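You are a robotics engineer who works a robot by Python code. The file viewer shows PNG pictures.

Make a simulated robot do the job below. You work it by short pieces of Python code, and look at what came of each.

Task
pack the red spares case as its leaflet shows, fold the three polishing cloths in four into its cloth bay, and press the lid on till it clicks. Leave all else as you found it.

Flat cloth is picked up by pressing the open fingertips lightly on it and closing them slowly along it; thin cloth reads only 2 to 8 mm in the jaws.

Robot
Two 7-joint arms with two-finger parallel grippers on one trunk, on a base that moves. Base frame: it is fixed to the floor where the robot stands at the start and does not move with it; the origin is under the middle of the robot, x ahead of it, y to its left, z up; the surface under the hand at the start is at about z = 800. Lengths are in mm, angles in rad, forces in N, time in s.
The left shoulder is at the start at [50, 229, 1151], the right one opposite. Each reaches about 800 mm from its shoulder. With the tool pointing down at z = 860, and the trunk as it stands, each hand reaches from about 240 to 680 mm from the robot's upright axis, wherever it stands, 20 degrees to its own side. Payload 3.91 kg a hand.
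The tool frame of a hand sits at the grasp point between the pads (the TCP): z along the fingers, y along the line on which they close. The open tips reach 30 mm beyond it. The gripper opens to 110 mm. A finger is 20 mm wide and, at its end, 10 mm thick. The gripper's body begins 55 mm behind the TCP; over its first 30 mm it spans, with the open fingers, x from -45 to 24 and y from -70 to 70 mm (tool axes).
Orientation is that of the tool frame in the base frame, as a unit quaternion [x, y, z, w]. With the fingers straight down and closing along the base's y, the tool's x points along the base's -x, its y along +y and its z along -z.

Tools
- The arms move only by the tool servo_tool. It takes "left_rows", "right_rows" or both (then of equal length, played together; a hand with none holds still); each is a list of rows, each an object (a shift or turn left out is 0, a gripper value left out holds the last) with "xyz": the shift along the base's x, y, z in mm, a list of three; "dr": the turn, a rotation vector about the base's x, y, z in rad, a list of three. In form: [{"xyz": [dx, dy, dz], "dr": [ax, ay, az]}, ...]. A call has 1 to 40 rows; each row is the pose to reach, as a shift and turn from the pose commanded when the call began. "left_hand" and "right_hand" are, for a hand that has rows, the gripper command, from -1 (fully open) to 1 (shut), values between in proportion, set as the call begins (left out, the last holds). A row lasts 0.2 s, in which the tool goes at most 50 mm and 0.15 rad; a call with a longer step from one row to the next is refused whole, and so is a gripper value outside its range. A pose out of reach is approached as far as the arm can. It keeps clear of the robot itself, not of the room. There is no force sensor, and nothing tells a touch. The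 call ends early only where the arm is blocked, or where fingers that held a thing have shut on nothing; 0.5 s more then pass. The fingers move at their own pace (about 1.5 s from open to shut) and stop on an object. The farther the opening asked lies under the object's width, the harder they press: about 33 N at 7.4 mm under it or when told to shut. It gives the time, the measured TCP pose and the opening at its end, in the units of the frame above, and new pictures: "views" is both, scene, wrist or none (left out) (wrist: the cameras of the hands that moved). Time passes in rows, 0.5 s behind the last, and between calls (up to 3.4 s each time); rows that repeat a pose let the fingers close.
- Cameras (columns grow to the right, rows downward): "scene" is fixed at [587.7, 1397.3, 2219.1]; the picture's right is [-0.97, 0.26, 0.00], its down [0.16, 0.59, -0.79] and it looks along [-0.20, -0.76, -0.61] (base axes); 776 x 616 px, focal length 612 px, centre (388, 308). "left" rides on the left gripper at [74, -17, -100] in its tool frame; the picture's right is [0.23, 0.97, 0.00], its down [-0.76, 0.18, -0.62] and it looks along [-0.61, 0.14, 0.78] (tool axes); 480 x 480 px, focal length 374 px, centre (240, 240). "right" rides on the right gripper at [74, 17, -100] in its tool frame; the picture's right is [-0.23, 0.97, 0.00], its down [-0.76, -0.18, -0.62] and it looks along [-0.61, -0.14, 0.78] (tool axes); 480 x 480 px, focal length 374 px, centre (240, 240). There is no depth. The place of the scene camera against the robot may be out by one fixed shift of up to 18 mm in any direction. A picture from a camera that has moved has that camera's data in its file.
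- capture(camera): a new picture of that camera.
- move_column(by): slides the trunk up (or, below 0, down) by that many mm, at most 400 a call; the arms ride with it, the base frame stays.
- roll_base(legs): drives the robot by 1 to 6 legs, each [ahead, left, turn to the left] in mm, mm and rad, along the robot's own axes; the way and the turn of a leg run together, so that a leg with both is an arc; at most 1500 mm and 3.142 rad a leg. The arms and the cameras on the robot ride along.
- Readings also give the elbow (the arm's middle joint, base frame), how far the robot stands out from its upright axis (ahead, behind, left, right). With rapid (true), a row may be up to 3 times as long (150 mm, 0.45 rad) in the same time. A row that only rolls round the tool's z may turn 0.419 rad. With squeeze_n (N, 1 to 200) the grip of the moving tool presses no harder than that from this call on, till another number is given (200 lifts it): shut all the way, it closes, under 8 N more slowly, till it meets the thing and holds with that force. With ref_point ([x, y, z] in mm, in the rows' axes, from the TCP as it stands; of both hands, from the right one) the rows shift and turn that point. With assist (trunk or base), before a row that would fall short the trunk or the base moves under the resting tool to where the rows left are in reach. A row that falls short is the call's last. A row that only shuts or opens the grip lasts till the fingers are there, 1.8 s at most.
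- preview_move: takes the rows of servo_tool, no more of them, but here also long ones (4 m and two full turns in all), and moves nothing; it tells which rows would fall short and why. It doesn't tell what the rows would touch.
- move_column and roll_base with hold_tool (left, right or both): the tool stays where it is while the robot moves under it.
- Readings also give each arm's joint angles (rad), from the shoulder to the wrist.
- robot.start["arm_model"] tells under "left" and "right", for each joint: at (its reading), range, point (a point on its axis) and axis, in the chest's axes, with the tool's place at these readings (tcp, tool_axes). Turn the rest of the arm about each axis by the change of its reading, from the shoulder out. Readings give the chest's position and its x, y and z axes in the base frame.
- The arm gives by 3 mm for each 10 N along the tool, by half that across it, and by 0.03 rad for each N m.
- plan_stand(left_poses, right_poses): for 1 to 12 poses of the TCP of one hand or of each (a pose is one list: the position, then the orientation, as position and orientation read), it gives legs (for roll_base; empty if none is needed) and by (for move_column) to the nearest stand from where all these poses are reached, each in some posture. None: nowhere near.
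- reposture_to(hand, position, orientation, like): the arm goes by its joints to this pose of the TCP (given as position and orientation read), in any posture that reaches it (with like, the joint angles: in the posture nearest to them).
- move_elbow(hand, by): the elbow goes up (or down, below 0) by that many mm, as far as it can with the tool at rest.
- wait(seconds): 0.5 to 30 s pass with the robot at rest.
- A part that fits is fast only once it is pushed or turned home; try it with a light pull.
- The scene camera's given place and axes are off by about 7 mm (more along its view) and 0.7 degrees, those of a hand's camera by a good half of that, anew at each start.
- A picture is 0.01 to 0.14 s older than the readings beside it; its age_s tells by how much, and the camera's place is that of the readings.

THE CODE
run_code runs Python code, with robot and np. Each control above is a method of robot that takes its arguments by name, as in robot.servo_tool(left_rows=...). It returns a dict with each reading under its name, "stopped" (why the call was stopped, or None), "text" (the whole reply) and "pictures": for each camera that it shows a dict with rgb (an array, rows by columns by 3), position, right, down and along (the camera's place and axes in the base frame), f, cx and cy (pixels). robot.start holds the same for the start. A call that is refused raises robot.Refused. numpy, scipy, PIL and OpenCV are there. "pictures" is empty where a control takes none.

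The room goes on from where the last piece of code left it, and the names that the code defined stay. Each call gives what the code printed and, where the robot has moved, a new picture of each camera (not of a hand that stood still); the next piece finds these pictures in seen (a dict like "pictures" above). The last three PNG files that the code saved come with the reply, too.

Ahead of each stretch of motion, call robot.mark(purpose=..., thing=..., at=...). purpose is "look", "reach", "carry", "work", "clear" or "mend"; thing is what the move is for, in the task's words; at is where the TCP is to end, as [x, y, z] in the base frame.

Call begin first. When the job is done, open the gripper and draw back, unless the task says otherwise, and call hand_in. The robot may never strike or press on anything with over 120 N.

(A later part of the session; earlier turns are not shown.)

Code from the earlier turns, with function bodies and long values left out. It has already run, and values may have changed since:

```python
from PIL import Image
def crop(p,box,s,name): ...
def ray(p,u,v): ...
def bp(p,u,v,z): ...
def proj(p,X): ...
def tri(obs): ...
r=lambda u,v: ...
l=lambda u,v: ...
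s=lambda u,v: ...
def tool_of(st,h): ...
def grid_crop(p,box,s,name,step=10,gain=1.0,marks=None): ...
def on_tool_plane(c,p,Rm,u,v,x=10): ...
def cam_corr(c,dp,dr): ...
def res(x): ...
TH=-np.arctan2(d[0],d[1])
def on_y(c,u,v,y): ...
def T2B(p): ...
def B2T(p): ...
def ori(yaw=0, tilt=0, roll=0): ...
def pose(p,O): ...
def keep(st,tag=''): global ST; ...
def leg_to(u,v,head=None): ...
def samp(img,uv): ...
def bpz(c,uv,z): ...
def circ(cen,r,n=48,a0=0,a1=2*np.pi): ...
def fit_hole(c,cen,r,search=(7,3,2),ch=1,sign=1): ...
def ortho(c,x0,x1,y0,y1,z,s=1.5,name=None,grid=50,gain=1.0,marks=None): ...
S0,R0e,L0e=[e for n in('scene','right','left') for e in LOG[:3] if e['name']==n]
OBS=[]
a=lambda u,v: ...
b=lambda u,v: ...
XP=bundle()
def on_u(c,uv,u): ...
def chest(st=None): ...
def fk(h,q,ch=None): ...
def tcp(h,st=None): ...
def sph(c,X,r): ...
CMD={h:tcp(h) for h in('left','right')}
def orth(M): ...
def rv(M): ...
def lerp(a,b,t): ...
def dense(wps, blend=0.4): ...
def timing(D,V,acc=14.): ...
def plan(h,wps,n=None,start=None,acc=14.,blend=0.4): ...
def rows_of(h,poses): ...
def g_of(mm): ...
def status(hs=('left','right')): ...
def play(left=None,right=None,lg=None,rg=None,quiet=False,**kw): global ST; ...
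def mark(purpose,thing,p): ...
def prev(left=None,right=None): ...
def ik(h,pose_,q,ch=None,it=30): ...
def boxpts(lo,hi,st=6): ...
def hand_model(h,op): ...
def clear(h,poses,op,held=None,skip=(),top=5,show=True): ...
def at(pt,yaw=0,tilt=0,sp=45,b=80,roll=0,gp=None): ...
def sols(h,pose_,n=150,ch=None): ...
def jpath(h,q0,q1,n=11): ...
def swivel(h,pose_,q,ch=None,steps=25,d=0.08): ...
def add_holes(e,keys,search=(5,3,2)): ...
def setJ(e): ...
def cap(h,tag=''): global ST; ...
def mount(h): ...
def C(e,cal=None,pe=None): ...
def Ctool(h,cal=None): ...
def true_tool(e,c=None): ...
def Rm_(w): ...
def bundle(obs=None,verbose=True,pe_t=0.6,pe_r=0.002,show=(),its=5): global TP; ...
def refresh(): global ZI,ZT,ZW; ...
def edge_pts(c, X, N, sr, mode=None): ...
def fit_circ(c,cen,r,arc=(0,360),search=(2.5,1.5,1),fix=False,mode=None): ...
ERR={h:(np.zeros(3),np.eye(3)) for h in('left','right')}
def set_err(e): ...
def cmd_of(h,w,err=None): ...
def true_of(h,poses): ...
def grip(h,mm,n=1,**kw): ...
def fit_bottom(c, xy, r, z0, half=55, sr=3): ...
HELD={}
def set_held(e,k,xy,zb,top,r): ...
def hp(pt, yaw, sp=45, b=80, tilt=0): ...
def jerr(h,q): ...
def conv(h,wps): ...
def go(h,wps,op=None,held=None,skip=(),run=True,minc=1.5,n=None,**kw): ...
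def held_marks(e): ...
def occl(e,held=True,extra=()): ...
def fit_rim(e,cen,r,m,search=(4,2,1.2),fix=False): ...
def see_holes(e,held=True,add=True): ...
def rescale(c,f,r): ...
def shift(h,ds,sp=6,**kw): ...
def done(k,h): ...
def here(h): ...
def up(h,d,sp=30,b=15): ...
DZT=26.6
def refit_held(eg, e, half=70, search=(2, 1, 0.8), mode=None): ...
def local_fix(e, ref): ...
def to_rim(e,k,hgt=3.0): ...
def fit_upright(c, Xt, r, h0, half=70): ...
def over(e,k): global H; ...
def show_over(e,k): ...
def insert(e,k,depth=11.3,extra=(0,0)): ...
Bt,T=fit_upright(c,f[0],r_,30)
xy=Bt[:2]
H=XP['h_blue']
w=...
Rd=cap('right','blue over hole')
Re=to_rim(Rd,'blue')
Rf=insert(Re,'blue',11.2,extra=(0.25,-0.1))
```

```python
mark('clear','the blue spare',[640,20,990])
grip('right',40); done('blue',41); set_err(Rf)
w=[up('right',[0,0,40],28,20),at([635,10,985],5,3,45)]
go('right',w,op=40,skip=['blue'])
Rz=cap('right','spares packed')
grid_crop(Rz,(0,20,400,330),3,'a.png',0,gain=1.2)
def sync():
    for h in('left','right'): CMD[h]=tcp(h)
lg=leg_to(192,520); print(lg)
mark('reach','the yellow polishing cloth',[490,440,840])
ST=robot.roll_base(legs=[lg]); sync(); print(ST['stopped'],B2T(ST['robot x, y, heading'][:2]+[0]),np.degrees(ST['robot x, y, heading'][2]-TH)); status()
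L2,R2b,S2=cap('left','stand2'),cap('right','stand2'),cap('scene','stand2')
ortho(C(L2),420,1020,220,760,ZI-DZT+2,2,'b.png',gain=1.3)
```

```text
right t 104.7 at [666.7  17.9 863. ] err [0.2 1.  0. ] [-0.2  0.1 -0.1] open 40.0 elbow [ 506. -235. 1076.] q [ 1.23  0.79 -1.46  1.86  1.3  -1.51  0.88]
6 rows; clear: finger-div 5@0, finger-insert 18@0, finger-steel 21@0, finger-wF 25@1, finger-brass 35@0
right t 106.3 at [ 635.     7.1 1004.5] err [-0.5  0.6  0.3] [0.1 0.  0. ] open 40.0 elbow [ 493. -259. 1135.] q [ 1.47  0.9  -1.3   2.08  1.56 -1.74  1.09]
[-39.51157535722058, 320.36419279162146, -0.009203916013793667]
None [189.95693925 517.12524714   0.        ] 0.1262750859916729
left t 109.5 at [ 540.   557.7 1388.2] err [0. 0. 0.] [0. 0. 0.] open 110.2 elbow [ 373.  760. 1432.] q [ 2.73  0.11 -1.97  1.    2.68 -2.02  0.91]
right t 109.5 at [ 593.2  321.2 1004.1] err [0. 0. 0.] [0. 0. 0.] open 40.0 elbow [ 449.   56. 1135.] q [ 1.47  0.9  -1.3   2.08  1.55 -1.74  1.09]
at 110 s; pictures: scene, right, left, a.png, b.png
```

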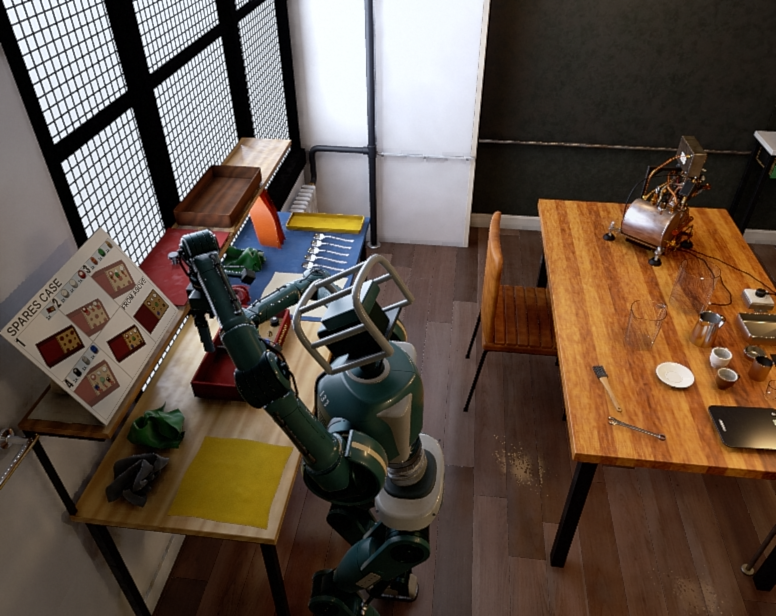

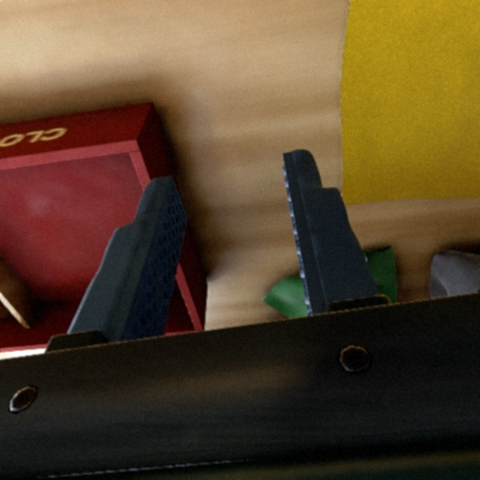

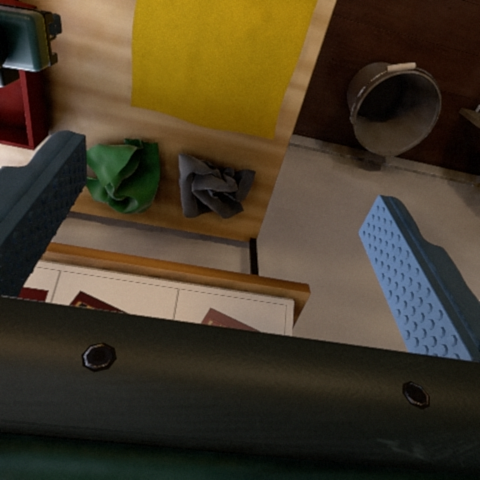

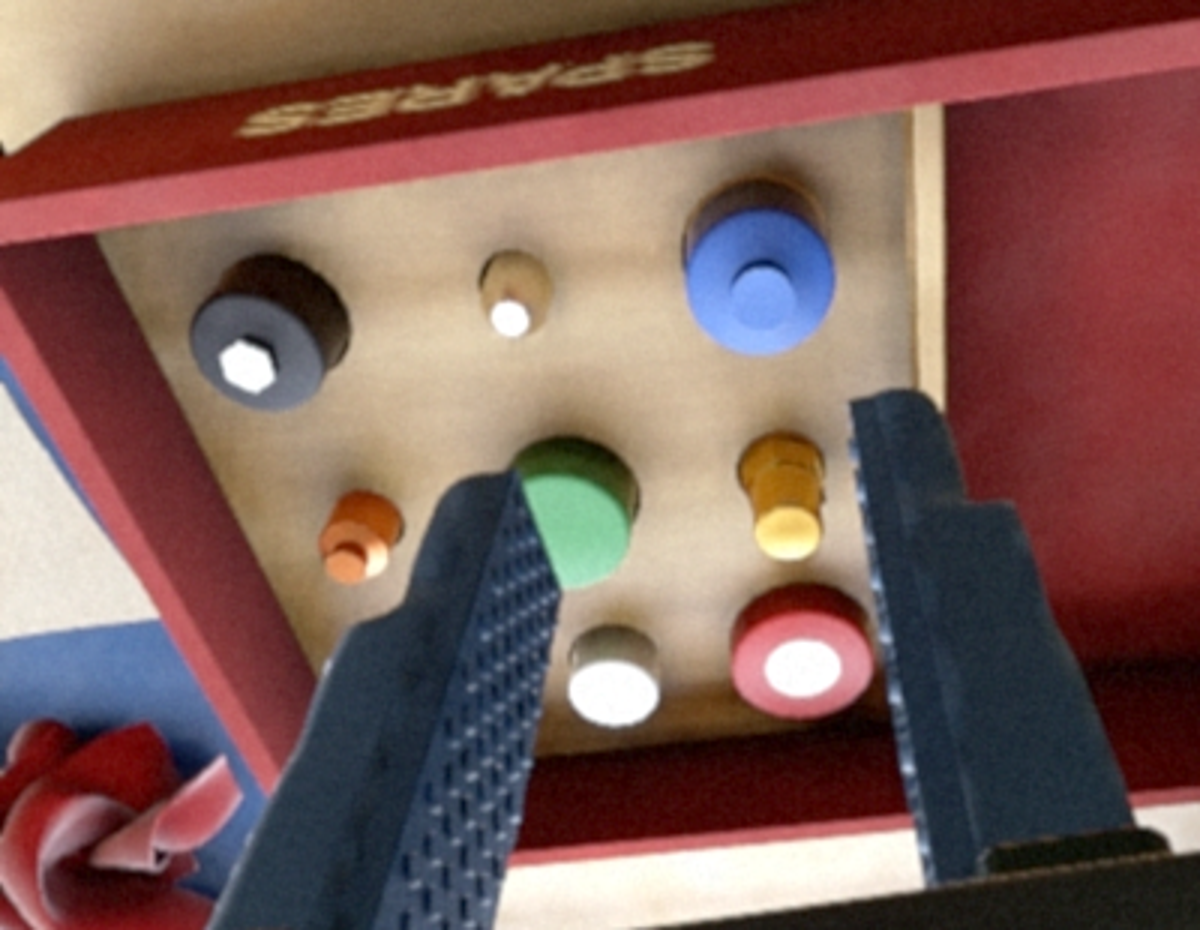

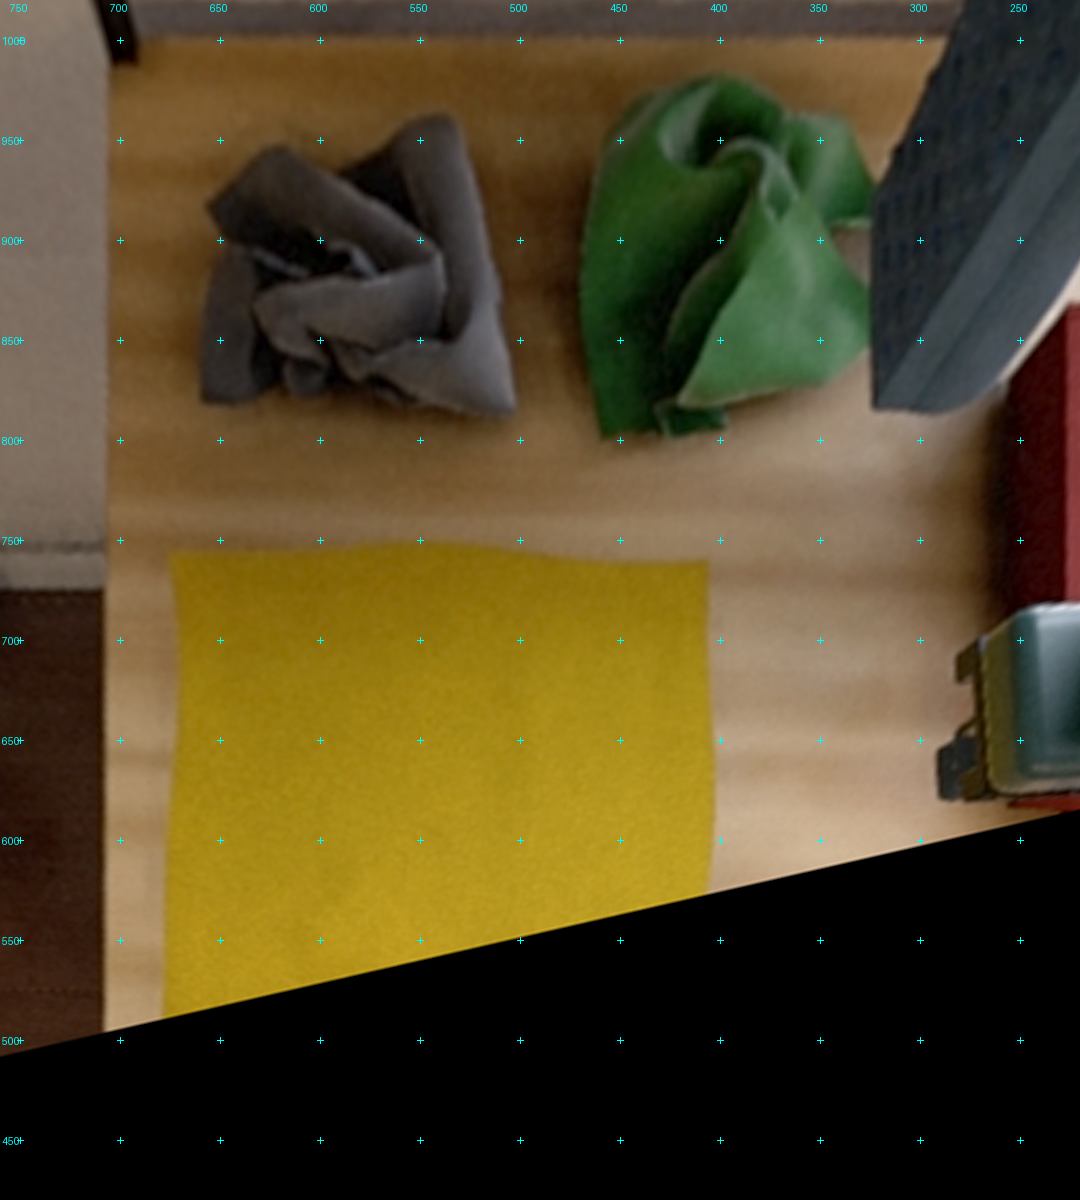

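```python
ZT=ZI-DZT
grid_crop(R2b,(100,80,240,220),7,'a.png',10,gain=1.4)
ortho(C(S2),420,1020,220,760,ZT+2,2,'b.png',gain=1.3)
grid_crop(L2,(0,80,340,330),4,'c.png',20,gain=1.4)
for k in('caseFLt','caseFLb','caseBLt'): print(k,XP[k].round(1),proj(C(R2b),XP[k]).round(1),proj(C(L2),XP[k]).round(1))
for k in('yFR','yBR','yBL'): print(k,XP[k].round(1),proj(C(L2),XP[k]).round(1))
```

```text
caseFLt [615.1 257.6 869.5] [136.6 138.9] [18.2 12.5]
caseFLb [614.8 256.6 808.5] [151.2 102.6] [35.5  6.2]
caseBLt [829.  256.5 869.5] [203.8 332.4] [ 34.1 149.8]
yFR [468.5 415.1 803.1] [147.2 -85.7]
yBR [740.7 407.8 800.2] [132.5 106.2]
yBL [742.1 675.9 805.1] [274.  138.9]
at 110 s; pictures: a.png, b.png, c.png
```

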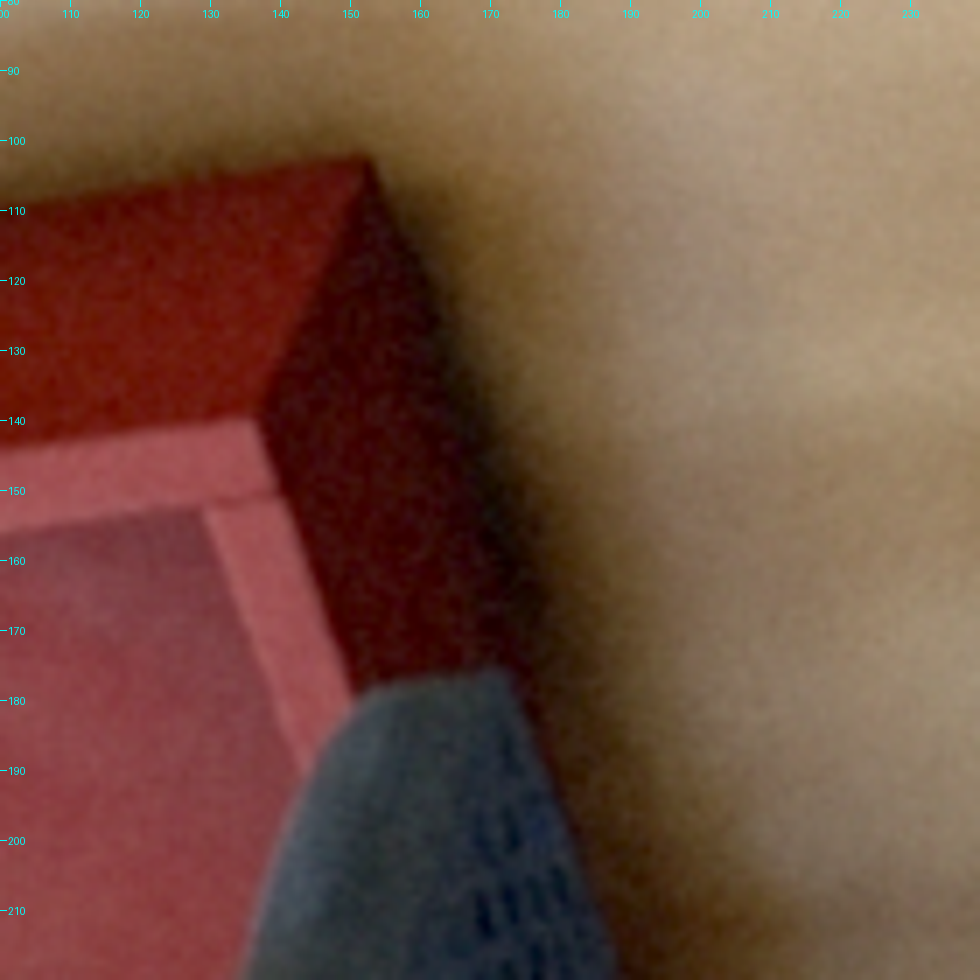

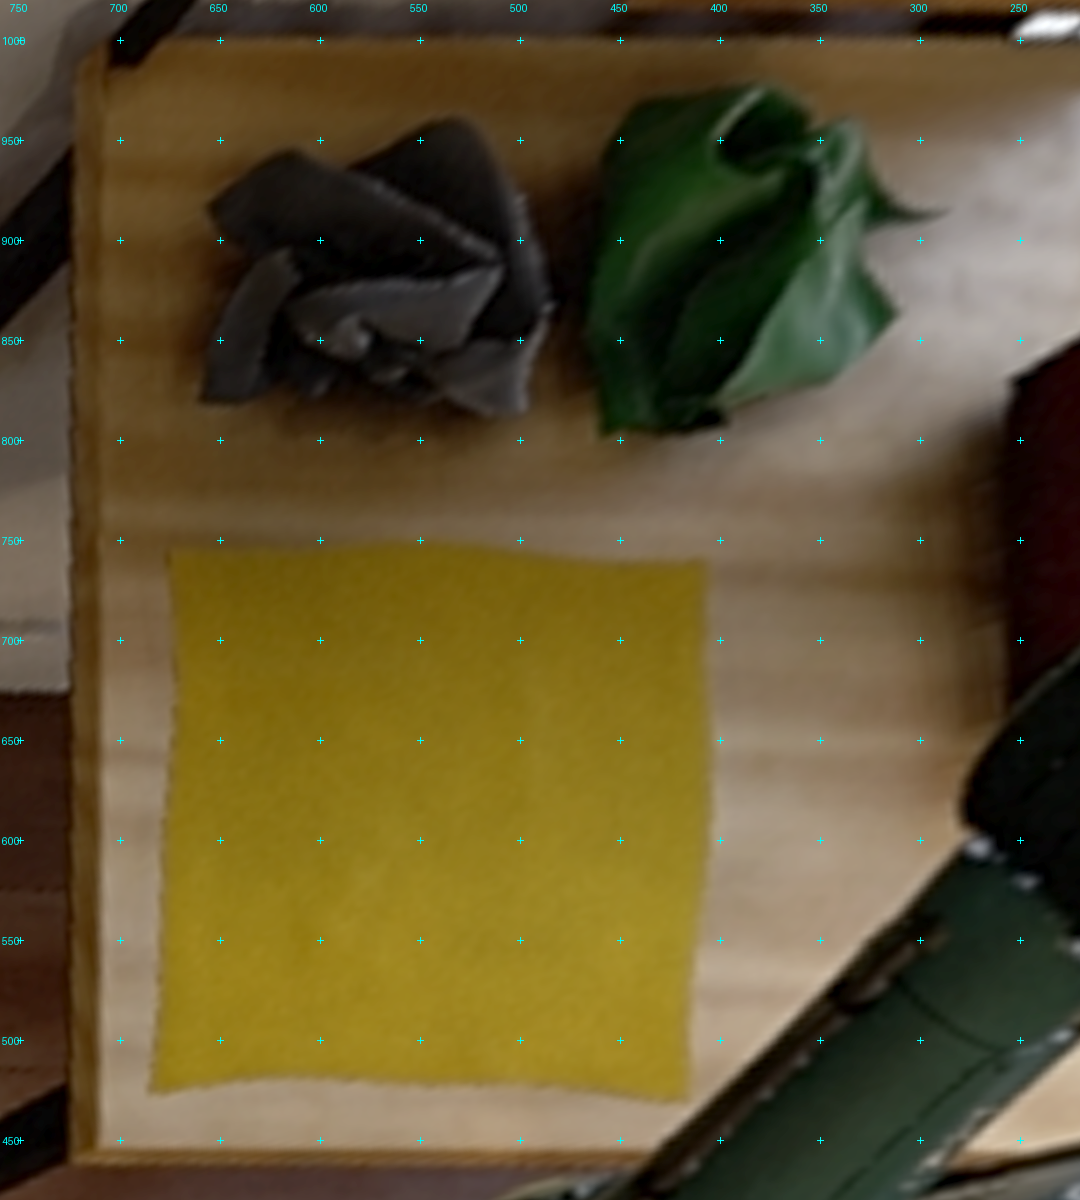

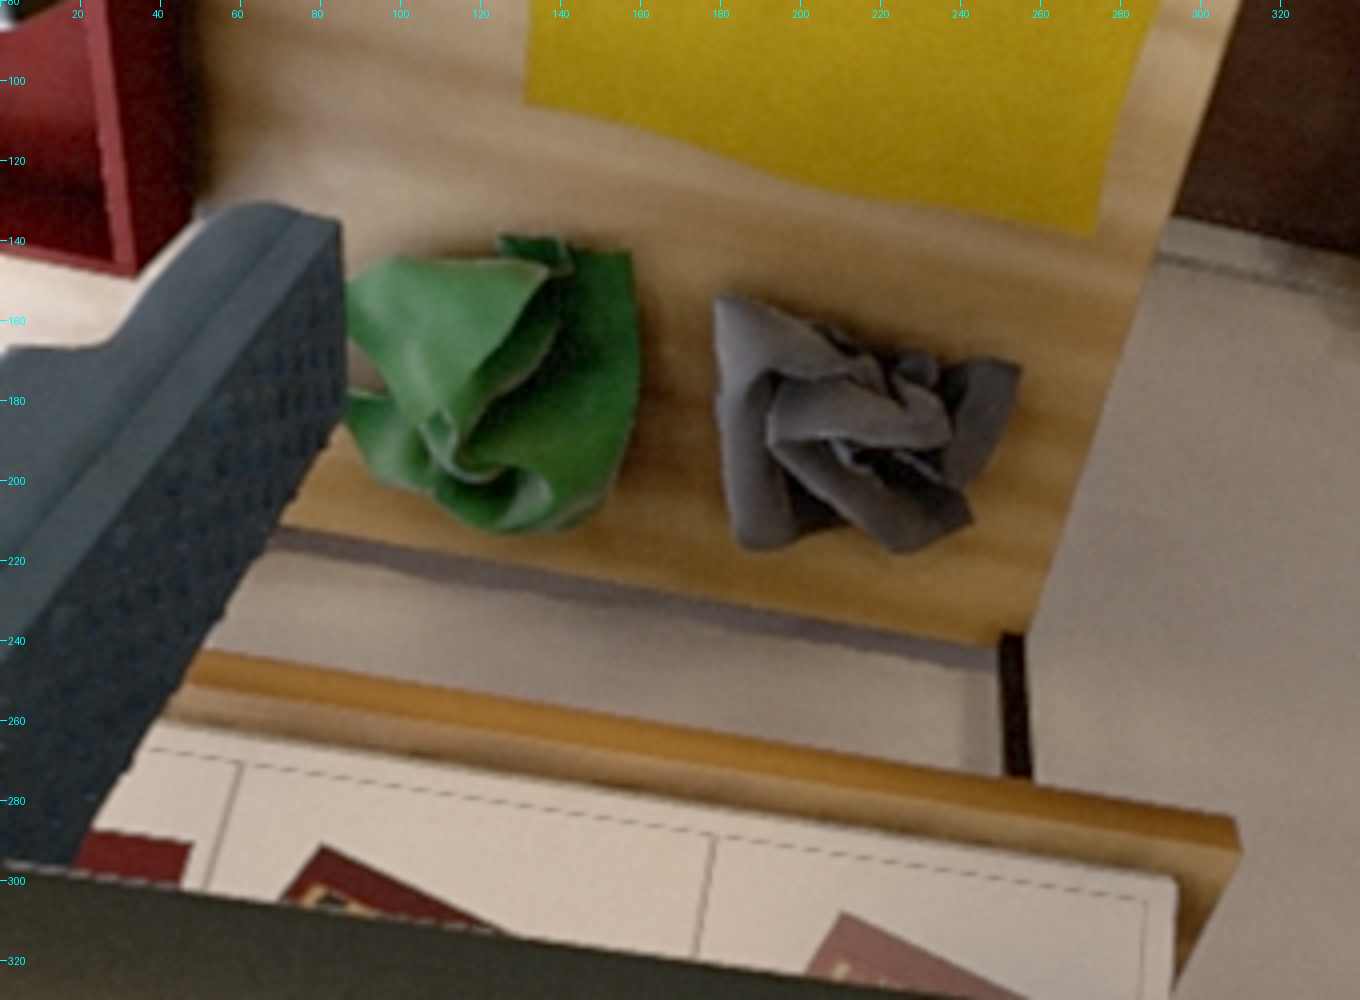

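```python
OBS.append((R2b,'caseFLt',np.array([136.2,139.8]),0.5)); OBS.append((L2,'caseBLt',np.array([34,149.8]),0.6)); OBS.append((L2,'yBR',np.array([131,106]),0.6)); OBS.append((L2,'yBL',np.array([274,139]),0.6))
OBS.append((L2,'shelfFLt',np.array([310.2,293]),0.7)); OBS.append((S0,'shelfFLt',np.array([107,432.5]),1.2))
R2b['loose']=L2['loose']=2
bundle(verbose=False,show=['shelfFLt','yBR','yBL','lidFR','lidFL']); refresh(); ZT=ZI-DZT; print(ZT)
set_err(L2); set_err(R2b); print(ERR['left'][0],ERR['right'][0])
TIPV=np.array([0,0,27.7])
def tp(pt,yaw=0,tilt=0,roll=0,sp=45,b=80): return at(pt,yaw,tilt,sp,b,roll,gp=TIPV)
def go2(wl=None,wr=None,lo=None,ro=None,run=True,minc=1.5,skip=(),n=None,acc=14.,**kw):
    ws={h:w for h,w in(('left',wl),('right',wr)) if w is not None}; cw={h:conv(h,w) for h,w in ws.items()}
    N=n or max(len(plan(h,cw[h][0],acc=acc)) for h in ws); pa={h:plan(h,cw[h][0],n=N,acc=acc) for h in ws}; tr={}
    for h in ws:
        op={'left':lo,'right':ro}[h]; tr[h]=plan(h,ws[h],n=N,start=here(h),acc=acc); print(h,end=' ')
        m=clear(h,tr[h],max(ST[h+'_opening'],op or 0),None,skip,top=3); assert m>minc or not run,'too tight'
    for h in('left','right'):
        if h not in tr: tr[h]=[here(h)]*N
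    Ml,Mr=hand_model('left',max(ST['left_opening'],lo or 0)),hand_model('right',max(ST['right_opening'],ro or 0))
    cat=lambda M:(np.vstack([v[0] for v in M.values()]),np.concatenate([np.full(len(v[0]),v[1]) for v in M.values()]))
    (Xl,rl),(Xr,rr)=cat(Ml),cat(Mr); from scipy.spatial.distance import cdist
    dmin=min((cdist(a[0]+Xl@a[1].T,b[0]+Xr@b[1].T)-rl[:,None]-rr[None]).min() for a,b in zip(tr['left'],tr['right'])); print('hands apart',round(dmin))
    if not run: prev(**pa); return pa
    assert dmin>4
    play(**pa,lg=lo,rg=ro,**kw)
    for h in ws: ERR[h]=cw[h][1]
PL=np.array([501,665,ZT]); PR=np.array([496,436,ZT])
wl=[tp([530,650,1100],-45),tp(PL+[0,0,45],-90,sp=40)]; wr=[tp([540,410,920],45),tp(PR+[0,0,45],90,sp=40)]
go2(wl,wr,36,36,run=False)
fl=[tp(PL,-90),tp([600,662,ZT+110],-90),tp([712,657,ZT+10],-90,roll=-28)]; fr=[tp(PR,90),tp([595,432,ZT+110],90),tp([707,427,ZT+10],90,roll=28)]
print(fl[-1][1][:,2],fr[-1][1][:,2])
go2(wl+fl,wr+fr,36,36,run=False,skip=['table']);
```

```text
chi2 101.3 248 tip [ 9.5  0.9 27.7]
shelfFLt [ 786.4  707.2 1160.7] 0.8
yBR [740.2 406.9 801.7] 1.5
yBL [742.1 676.2 805.8] 0.2
lidFR [ 785.7 -149.2 1171.5] 0.2
lidFL [ 789.   249.5 1170.1] 0.2
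801.5937505846309
[ 2.11512467 -0.80384883 -0.90364739] [-1.52456054  2.86939942 -2.19451619]
left 15 rows; clear: finger-table 47@14, body-table 129@14, neck-table 142@14
right 15 rows; clear: finger-table 47@14, finger-wF 112@1, finger-wL 112@1
hands apart 115
every row is in reach
[-0.46947156 -0.         -0.88294759] [-0.46947156  0.         -0.88294759]
left 23 rows; clear: wrist-shelf 49@19, wrist-leaflet 79@19, neck-shelf 87@19
right 23 rows; clear: wrist-shelf 51@19, wrist-leaflet 81@19, cam-wL 88@22
hands apart 116
every row is in reach
at 110 s; pictures: scene
```

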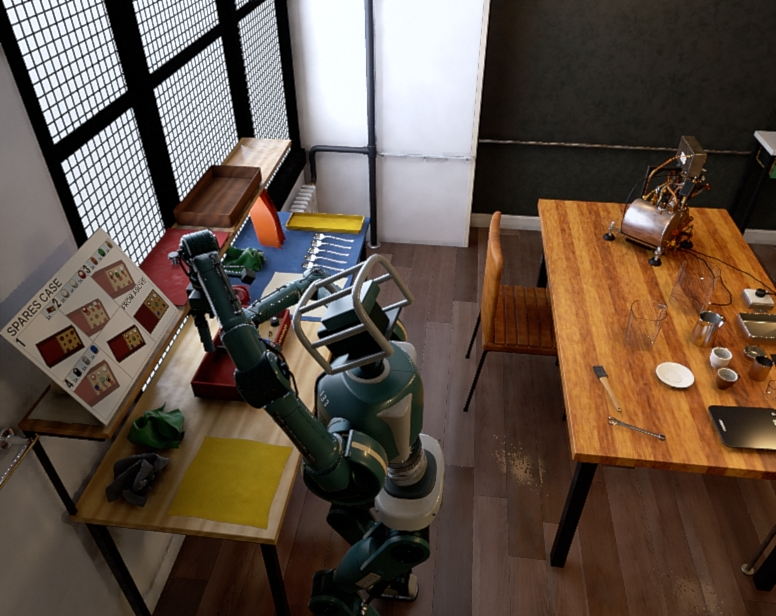

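```python
mark('reach','the yellow polishing cloth',PR+[0,0,28])
go2(wl,wr,36,36)
L3,R3b,S3=cap('left','pre yellow'),cap('right','pre yellow'),cap('scene','pre yellow')
a=ortho(C(L3),430,620,560,740,ZT+2,4,None,20,gain=1.2); b=ortho(C(R3b),430,620,360,540,ZT+2,4,None,20,gain=1.2)
def side(ims,name):
    I=Image.new('RGB',(sum(m.width for m in ims),max(m.height for m in ims))); x=0
    for m in ims: I.paste(m,(x,0)); x+=m.width
    I.save(name)
side([a,b],'a.png')
```

```text
left 15 rows; clear: finger-table 47@14, body-table 129@14, neck-table 142@14
right 15 rows; clear: finger-table 47@14, finger-wF 112@1, finger-wL 112@1
hands apart 115
left t 112.9 at [500.9 663.9 874.3] err [ 0.1 -1.3 -0.3] [ 0.  -0.  -0.1] open 35.6 elbow [ 486.  926. 1210.] q [ 1.85  0.68 -2.22  2.3   1.41 -1.08  0.02]
right t 112.9 at [498.3 433.  875.8] err [-0.6 -0.8  0. ] [-0.  -0.1 -0. ] open 36.0 elbow [ 501.  134. 1074.] q [ 1.28  0.58 -1.61  2.22  1.25 -1.57  0.09]
at 113 s; pictures: scene, right, left, a.png
```

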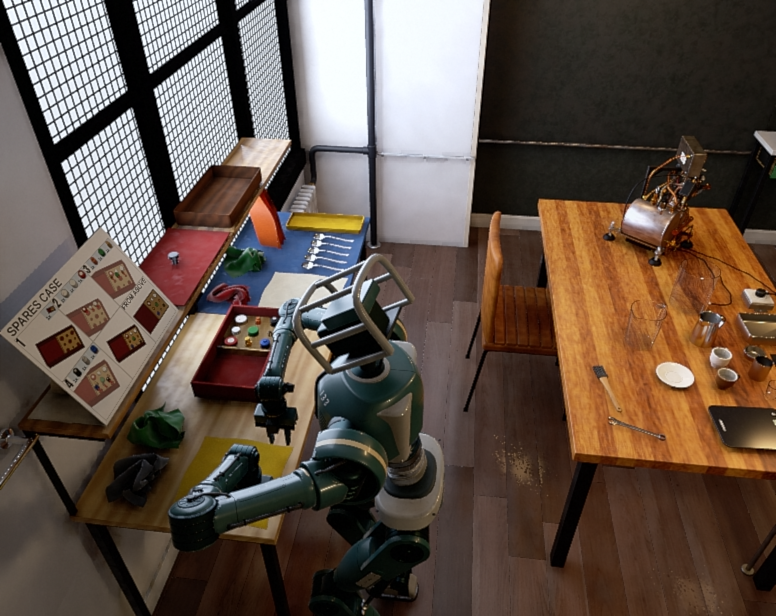

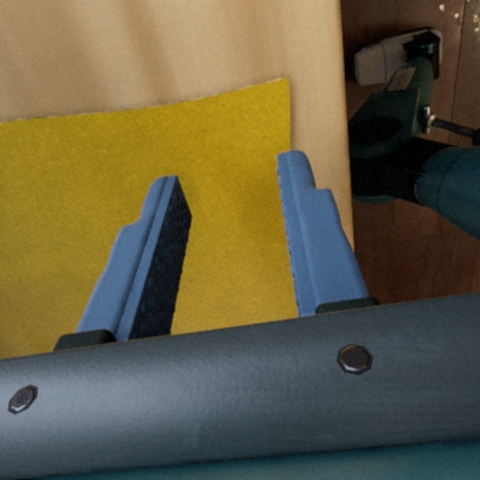

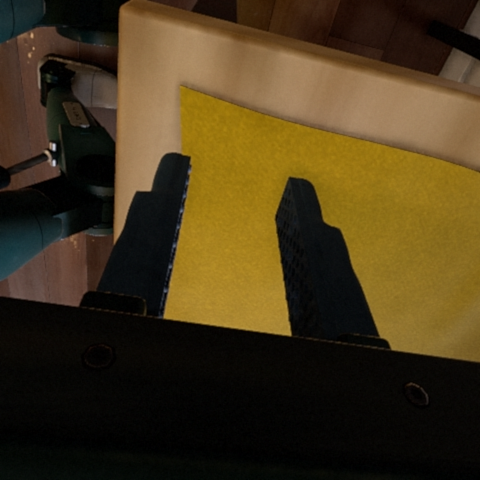

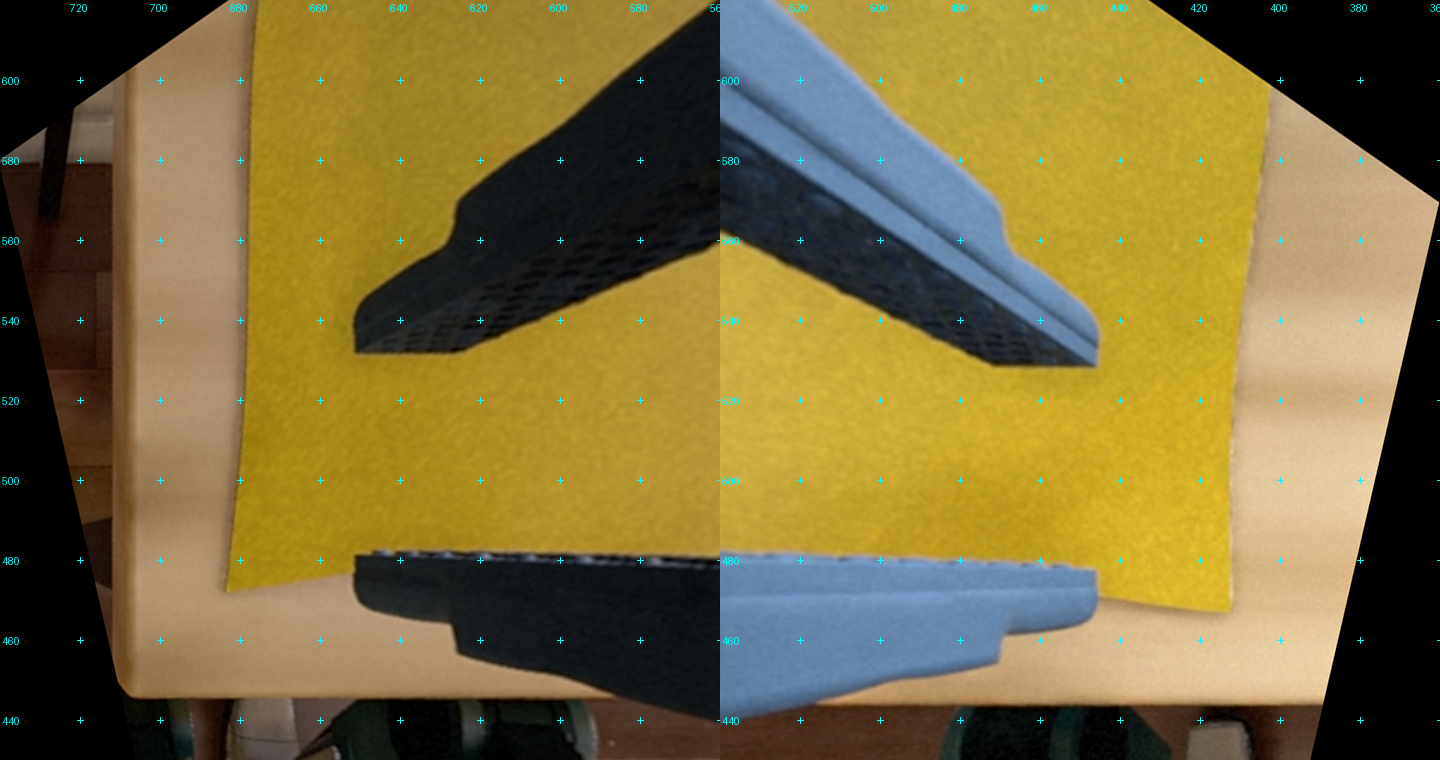

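```python
set_err(L3); set_err(R3b)
PL=np.array([501,662,ZT]); PR=np.array([496,433,ZT])
go2([tp(PL+[0,0,10],-90,sp=25,b=4),tp(PL+[0,0,0.5],-90,sp=6)],[tp(PR+[0,0,10],90,sp=25,b=4),tp(PR+[0,0,0.5],90,sp=6)],skip=['table'])
L4,R4b=cap('left','on yellow'),cap('right','on yellow')
side([grid_crop(e,(130,90,340,270),4,None,0,gain=g_) for e,g_ in((L4,1.5),(R4b,1.0))],'a.png')
```

```text
left 4 rows; clear: wrist-shelf 247@0, neck-shelf 261@0, wrist-leaflet 266@0
right 4 rows; clear: cam-wF 154@3, cam-wL 154@3, body-wF 160@3
hands apart 139
left t 114.2 at [501.  662.3 832.7] err [-0.3 -1.4  2. ] [ 0.3 -0.2  0. ] open 35.6 elbow [ 494.  923. 1171.] q [ 1.7   0.67 -2.21  2.24  1.27 -1.08  0.05]
right t 114.2 at [499.2 431.2 833.1] err [-0.  -0.5  1.9] [-0.2  0.  -0.1] open 35.6 elbow [ 493.  133. 1053.] q [ 1.21  0.58 -1.67  2.16  1.14 -1.5   0.05]
at 114 s; pictures: scene, right, left, a.png
```

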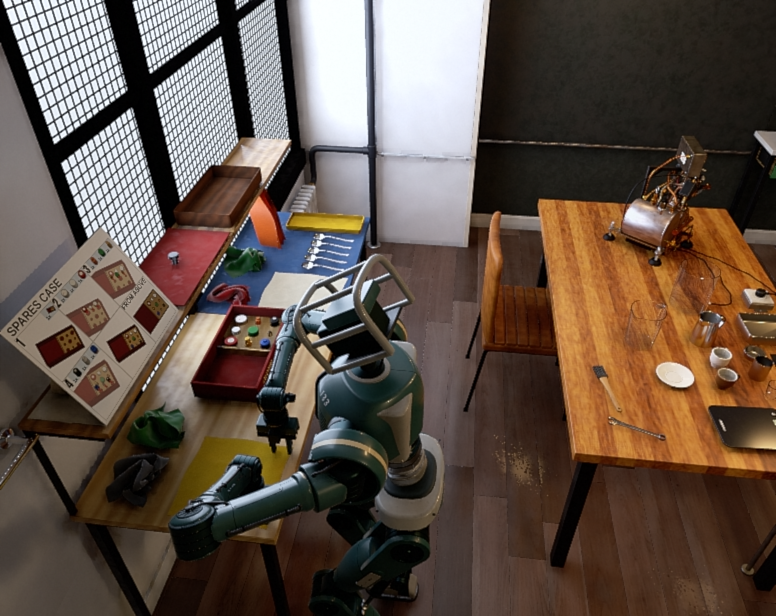

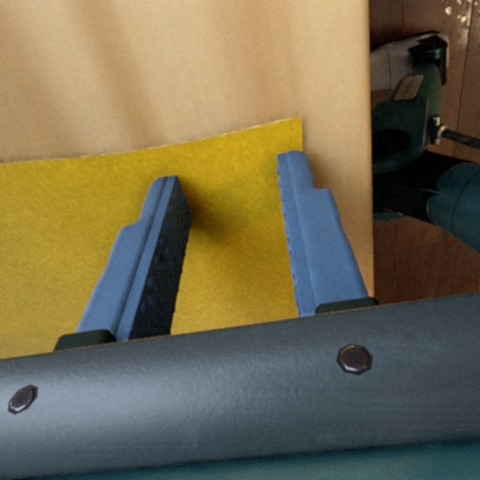

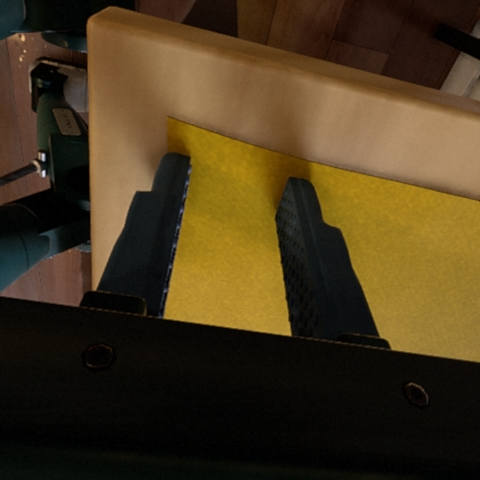

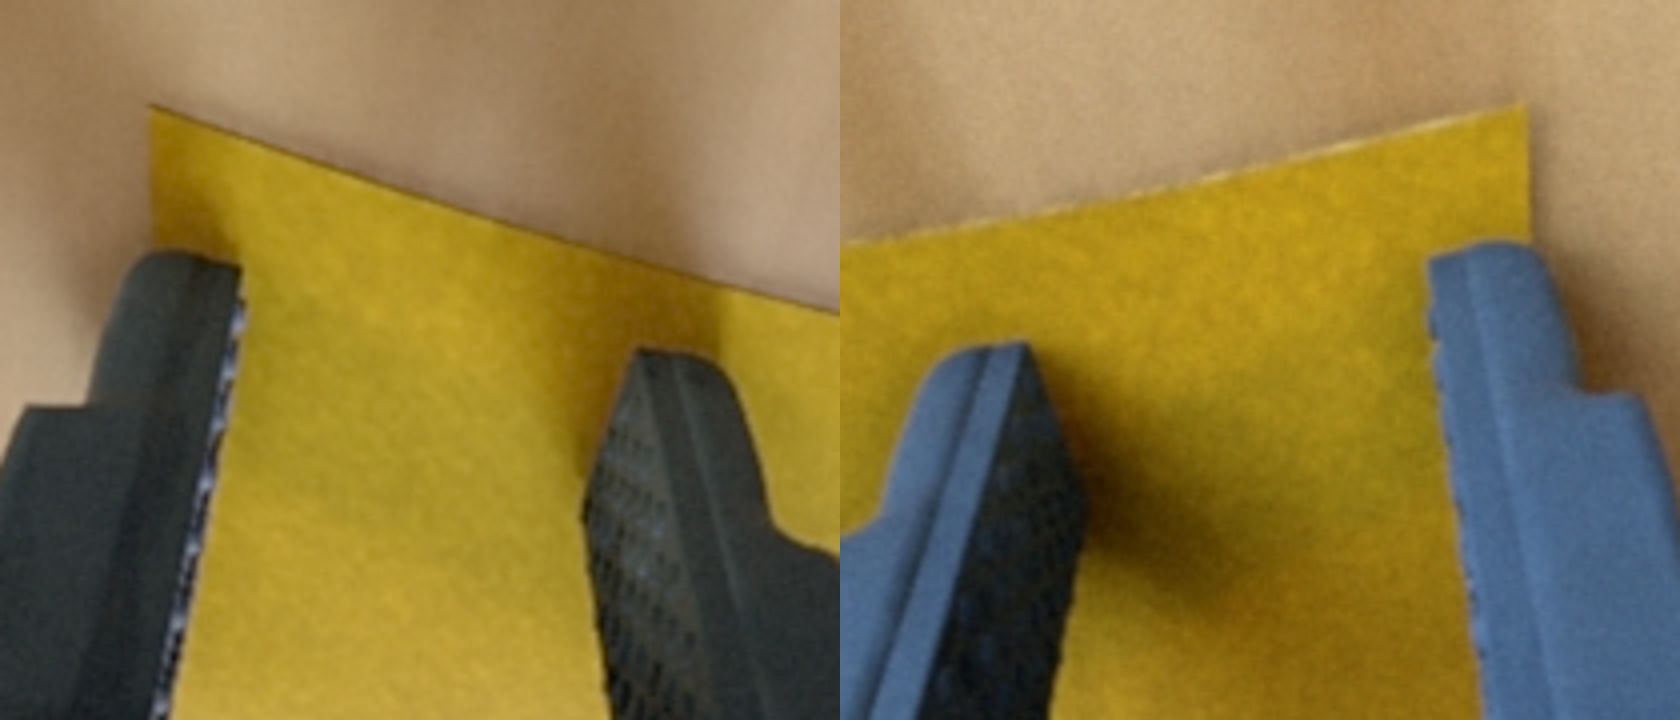

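```python
mark('work','the yellow polishing cloth',PR+[0,0,28])
play(left=[CMD['left']],right=[CMD['right']],lg=0,rg=0,squeeze_n=25)
L5,R5b,S5=cap('left','pinched'),cap('right','pinched'),cap('scene','pinched')
side([grid_crop(e,(130,90,340,270),4,None,0,gain=g_) for e,g_ in((L5,1.5),(R5b,1.0))],'a.png')
ortho(C(S5),420,800,340,760,ZT+2,2,'b.png',gain=1.3)
```

```text
left t 115.7 at [501.3 662.  832.7] err [ 0.1 -1.7  2. ] [ 0.2 -0.3  0. ] open 2.5 elbow [ 494.  923. 1170.] q [ 1.7   0.67 -2.21  2.24  1.27 -1.08  0.05]
right t 115.7 at [499.4 431.3 833.2] err [ 0.2 -0.5  2. ] [-0.1  0.2  0.2] open 2.5 elbow [ 493.  133. 1053.] q [ 1.21  0.58 -1.67  2.16  1.15 -1.5   0.04]
at 116 s; pictures: scene, right, left, a.png, b.png
```

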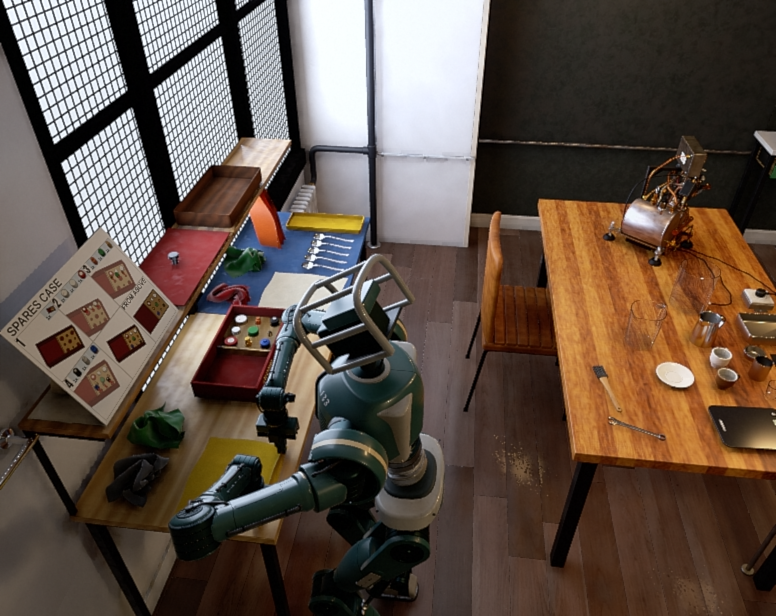

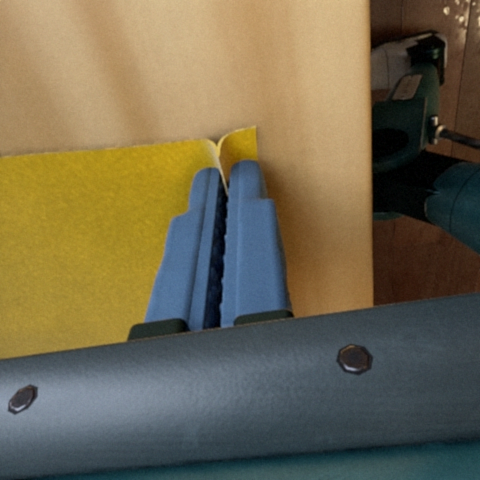

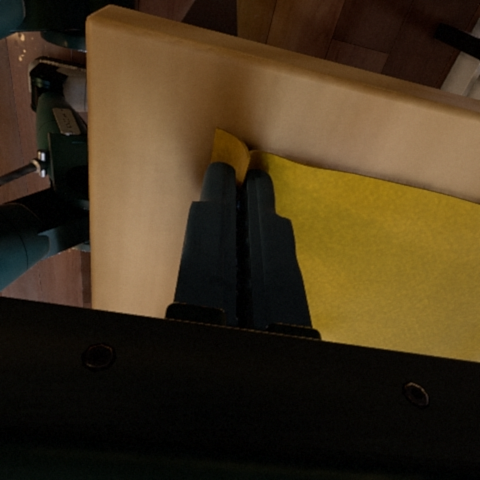

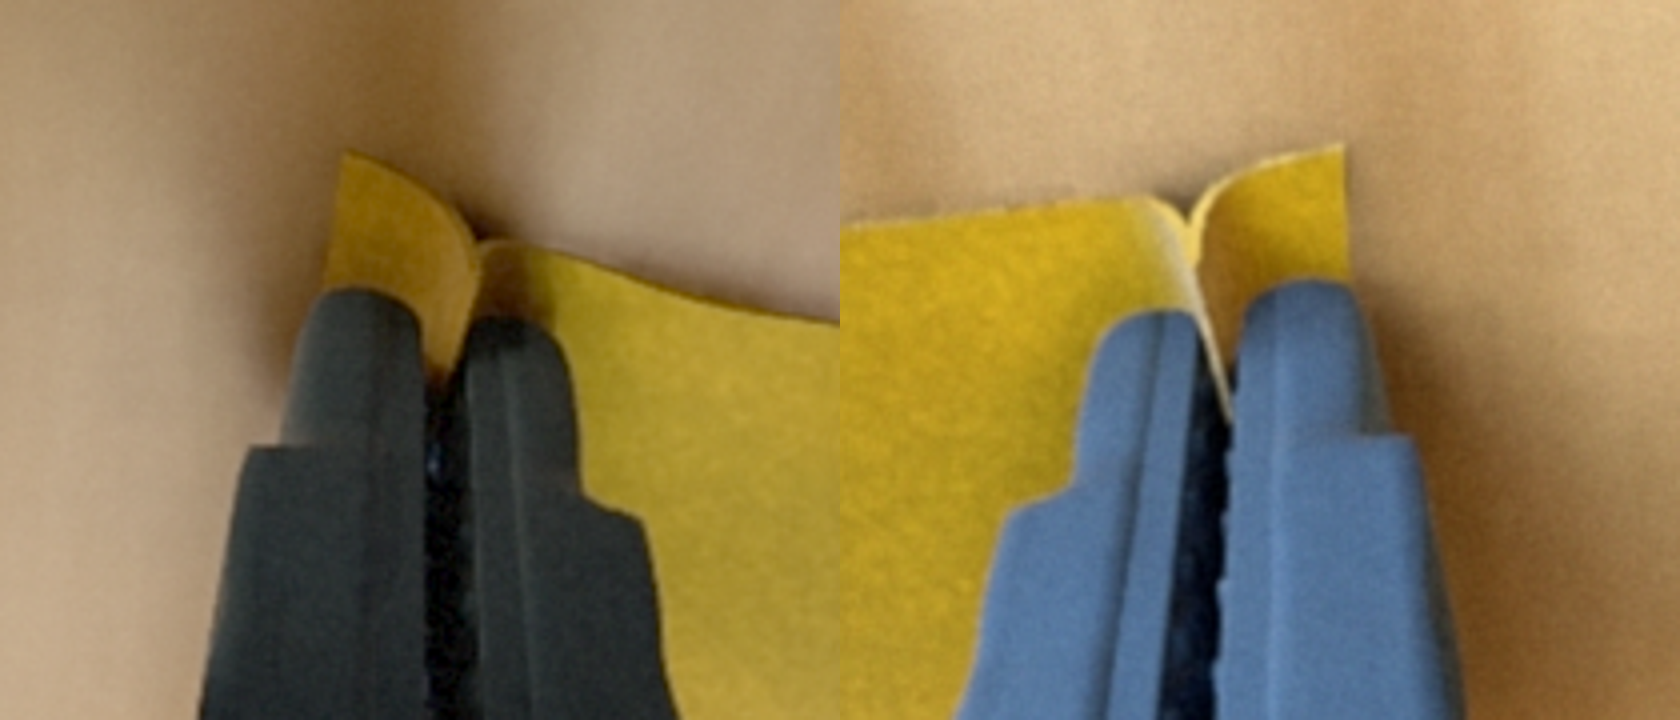

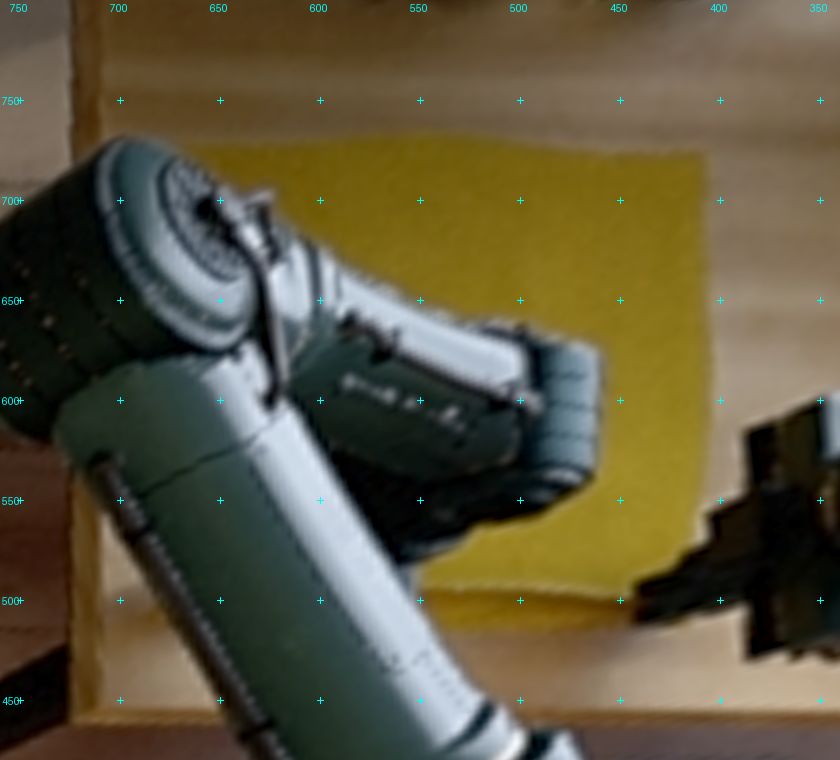

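```python
def arc(p0,p1,hgt,n=7,yaw=0,lean=(0,0),roll=(0,0),sp=26,zend=None):
    out=[]
    for t in np.linspace(0,1,n+1)[1:]:
        s_=(1-np.cos(np.pi*t))/2; s_=0.7*s_+0.3*t
        p=np.array(p0,float)*(1-s_)+np.array(p1,float)*s_; p[2]+=hgt*np.sin(np.pi*t)
        k=np.clip((t-0.3)/0.7,0,1)
        out.append(tp(p,yaw,lean[0]+(lean[1]-lean[0])*k,roll[0]+(roll[1]-roll[0])*k,sp=sp))
    return out
EL=np.array([686,653,ZT+14]); ER=np.array([682,428,ZT+14])
mark('work','the yellow polishing cloth',ER+[13,0,25])
go2(arc(PL+[0,0,2.5],EL,76,yaw=-90,roll=(0,-28)),arc(PR+[0,0,2.5],ER,76,yaw=90,roll=(0,28)),skip=['table'],acc=8)
L6,R6b,S6=cap('left','folded over'),cap('right','folded over'),cap('scene','folded over')
side([grid_crop(e,(0,0,480,340),2,None,0,gain=g_) for e,g_ in((L6,1.5),(R6b,1.0))],'a.png')
ortho(C(S6),420,800,340,760,ZT+2,2,'b.png',gain=1.3)
```

```text
left 13 rows; clear: wrist-shelf 45@8, wrist-leaflet 73@8, neck-shelf 81@8
right 13 rows; clear: wrist-shelf 47@9, wrist-leaflet 76@8, neck-shelf 84@8
hands apart 135
left t 118.8 at [698.4 654.1 842. ] err [-0.4 -1.1  0.5] [-0.3 -0.  -0.1] open 2.5 elbow [ 545.  799. 1115.] q [ 1.48  0.24 -1.96  0.86  2.06 -1.61 -1.02]
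right t 118.8 at [697.4 424.  841.7] err [ 0.  -1.3 -0.3] [-0.2 -0.1  0.3] open 2.5 elbow [ 540.  262. 1067.] q [ 1.29  0.14 -1.5   0.78  1.65 -1.78 -0.91]
at 119 s; pictures: scene, right, left, a.png, b.png
```

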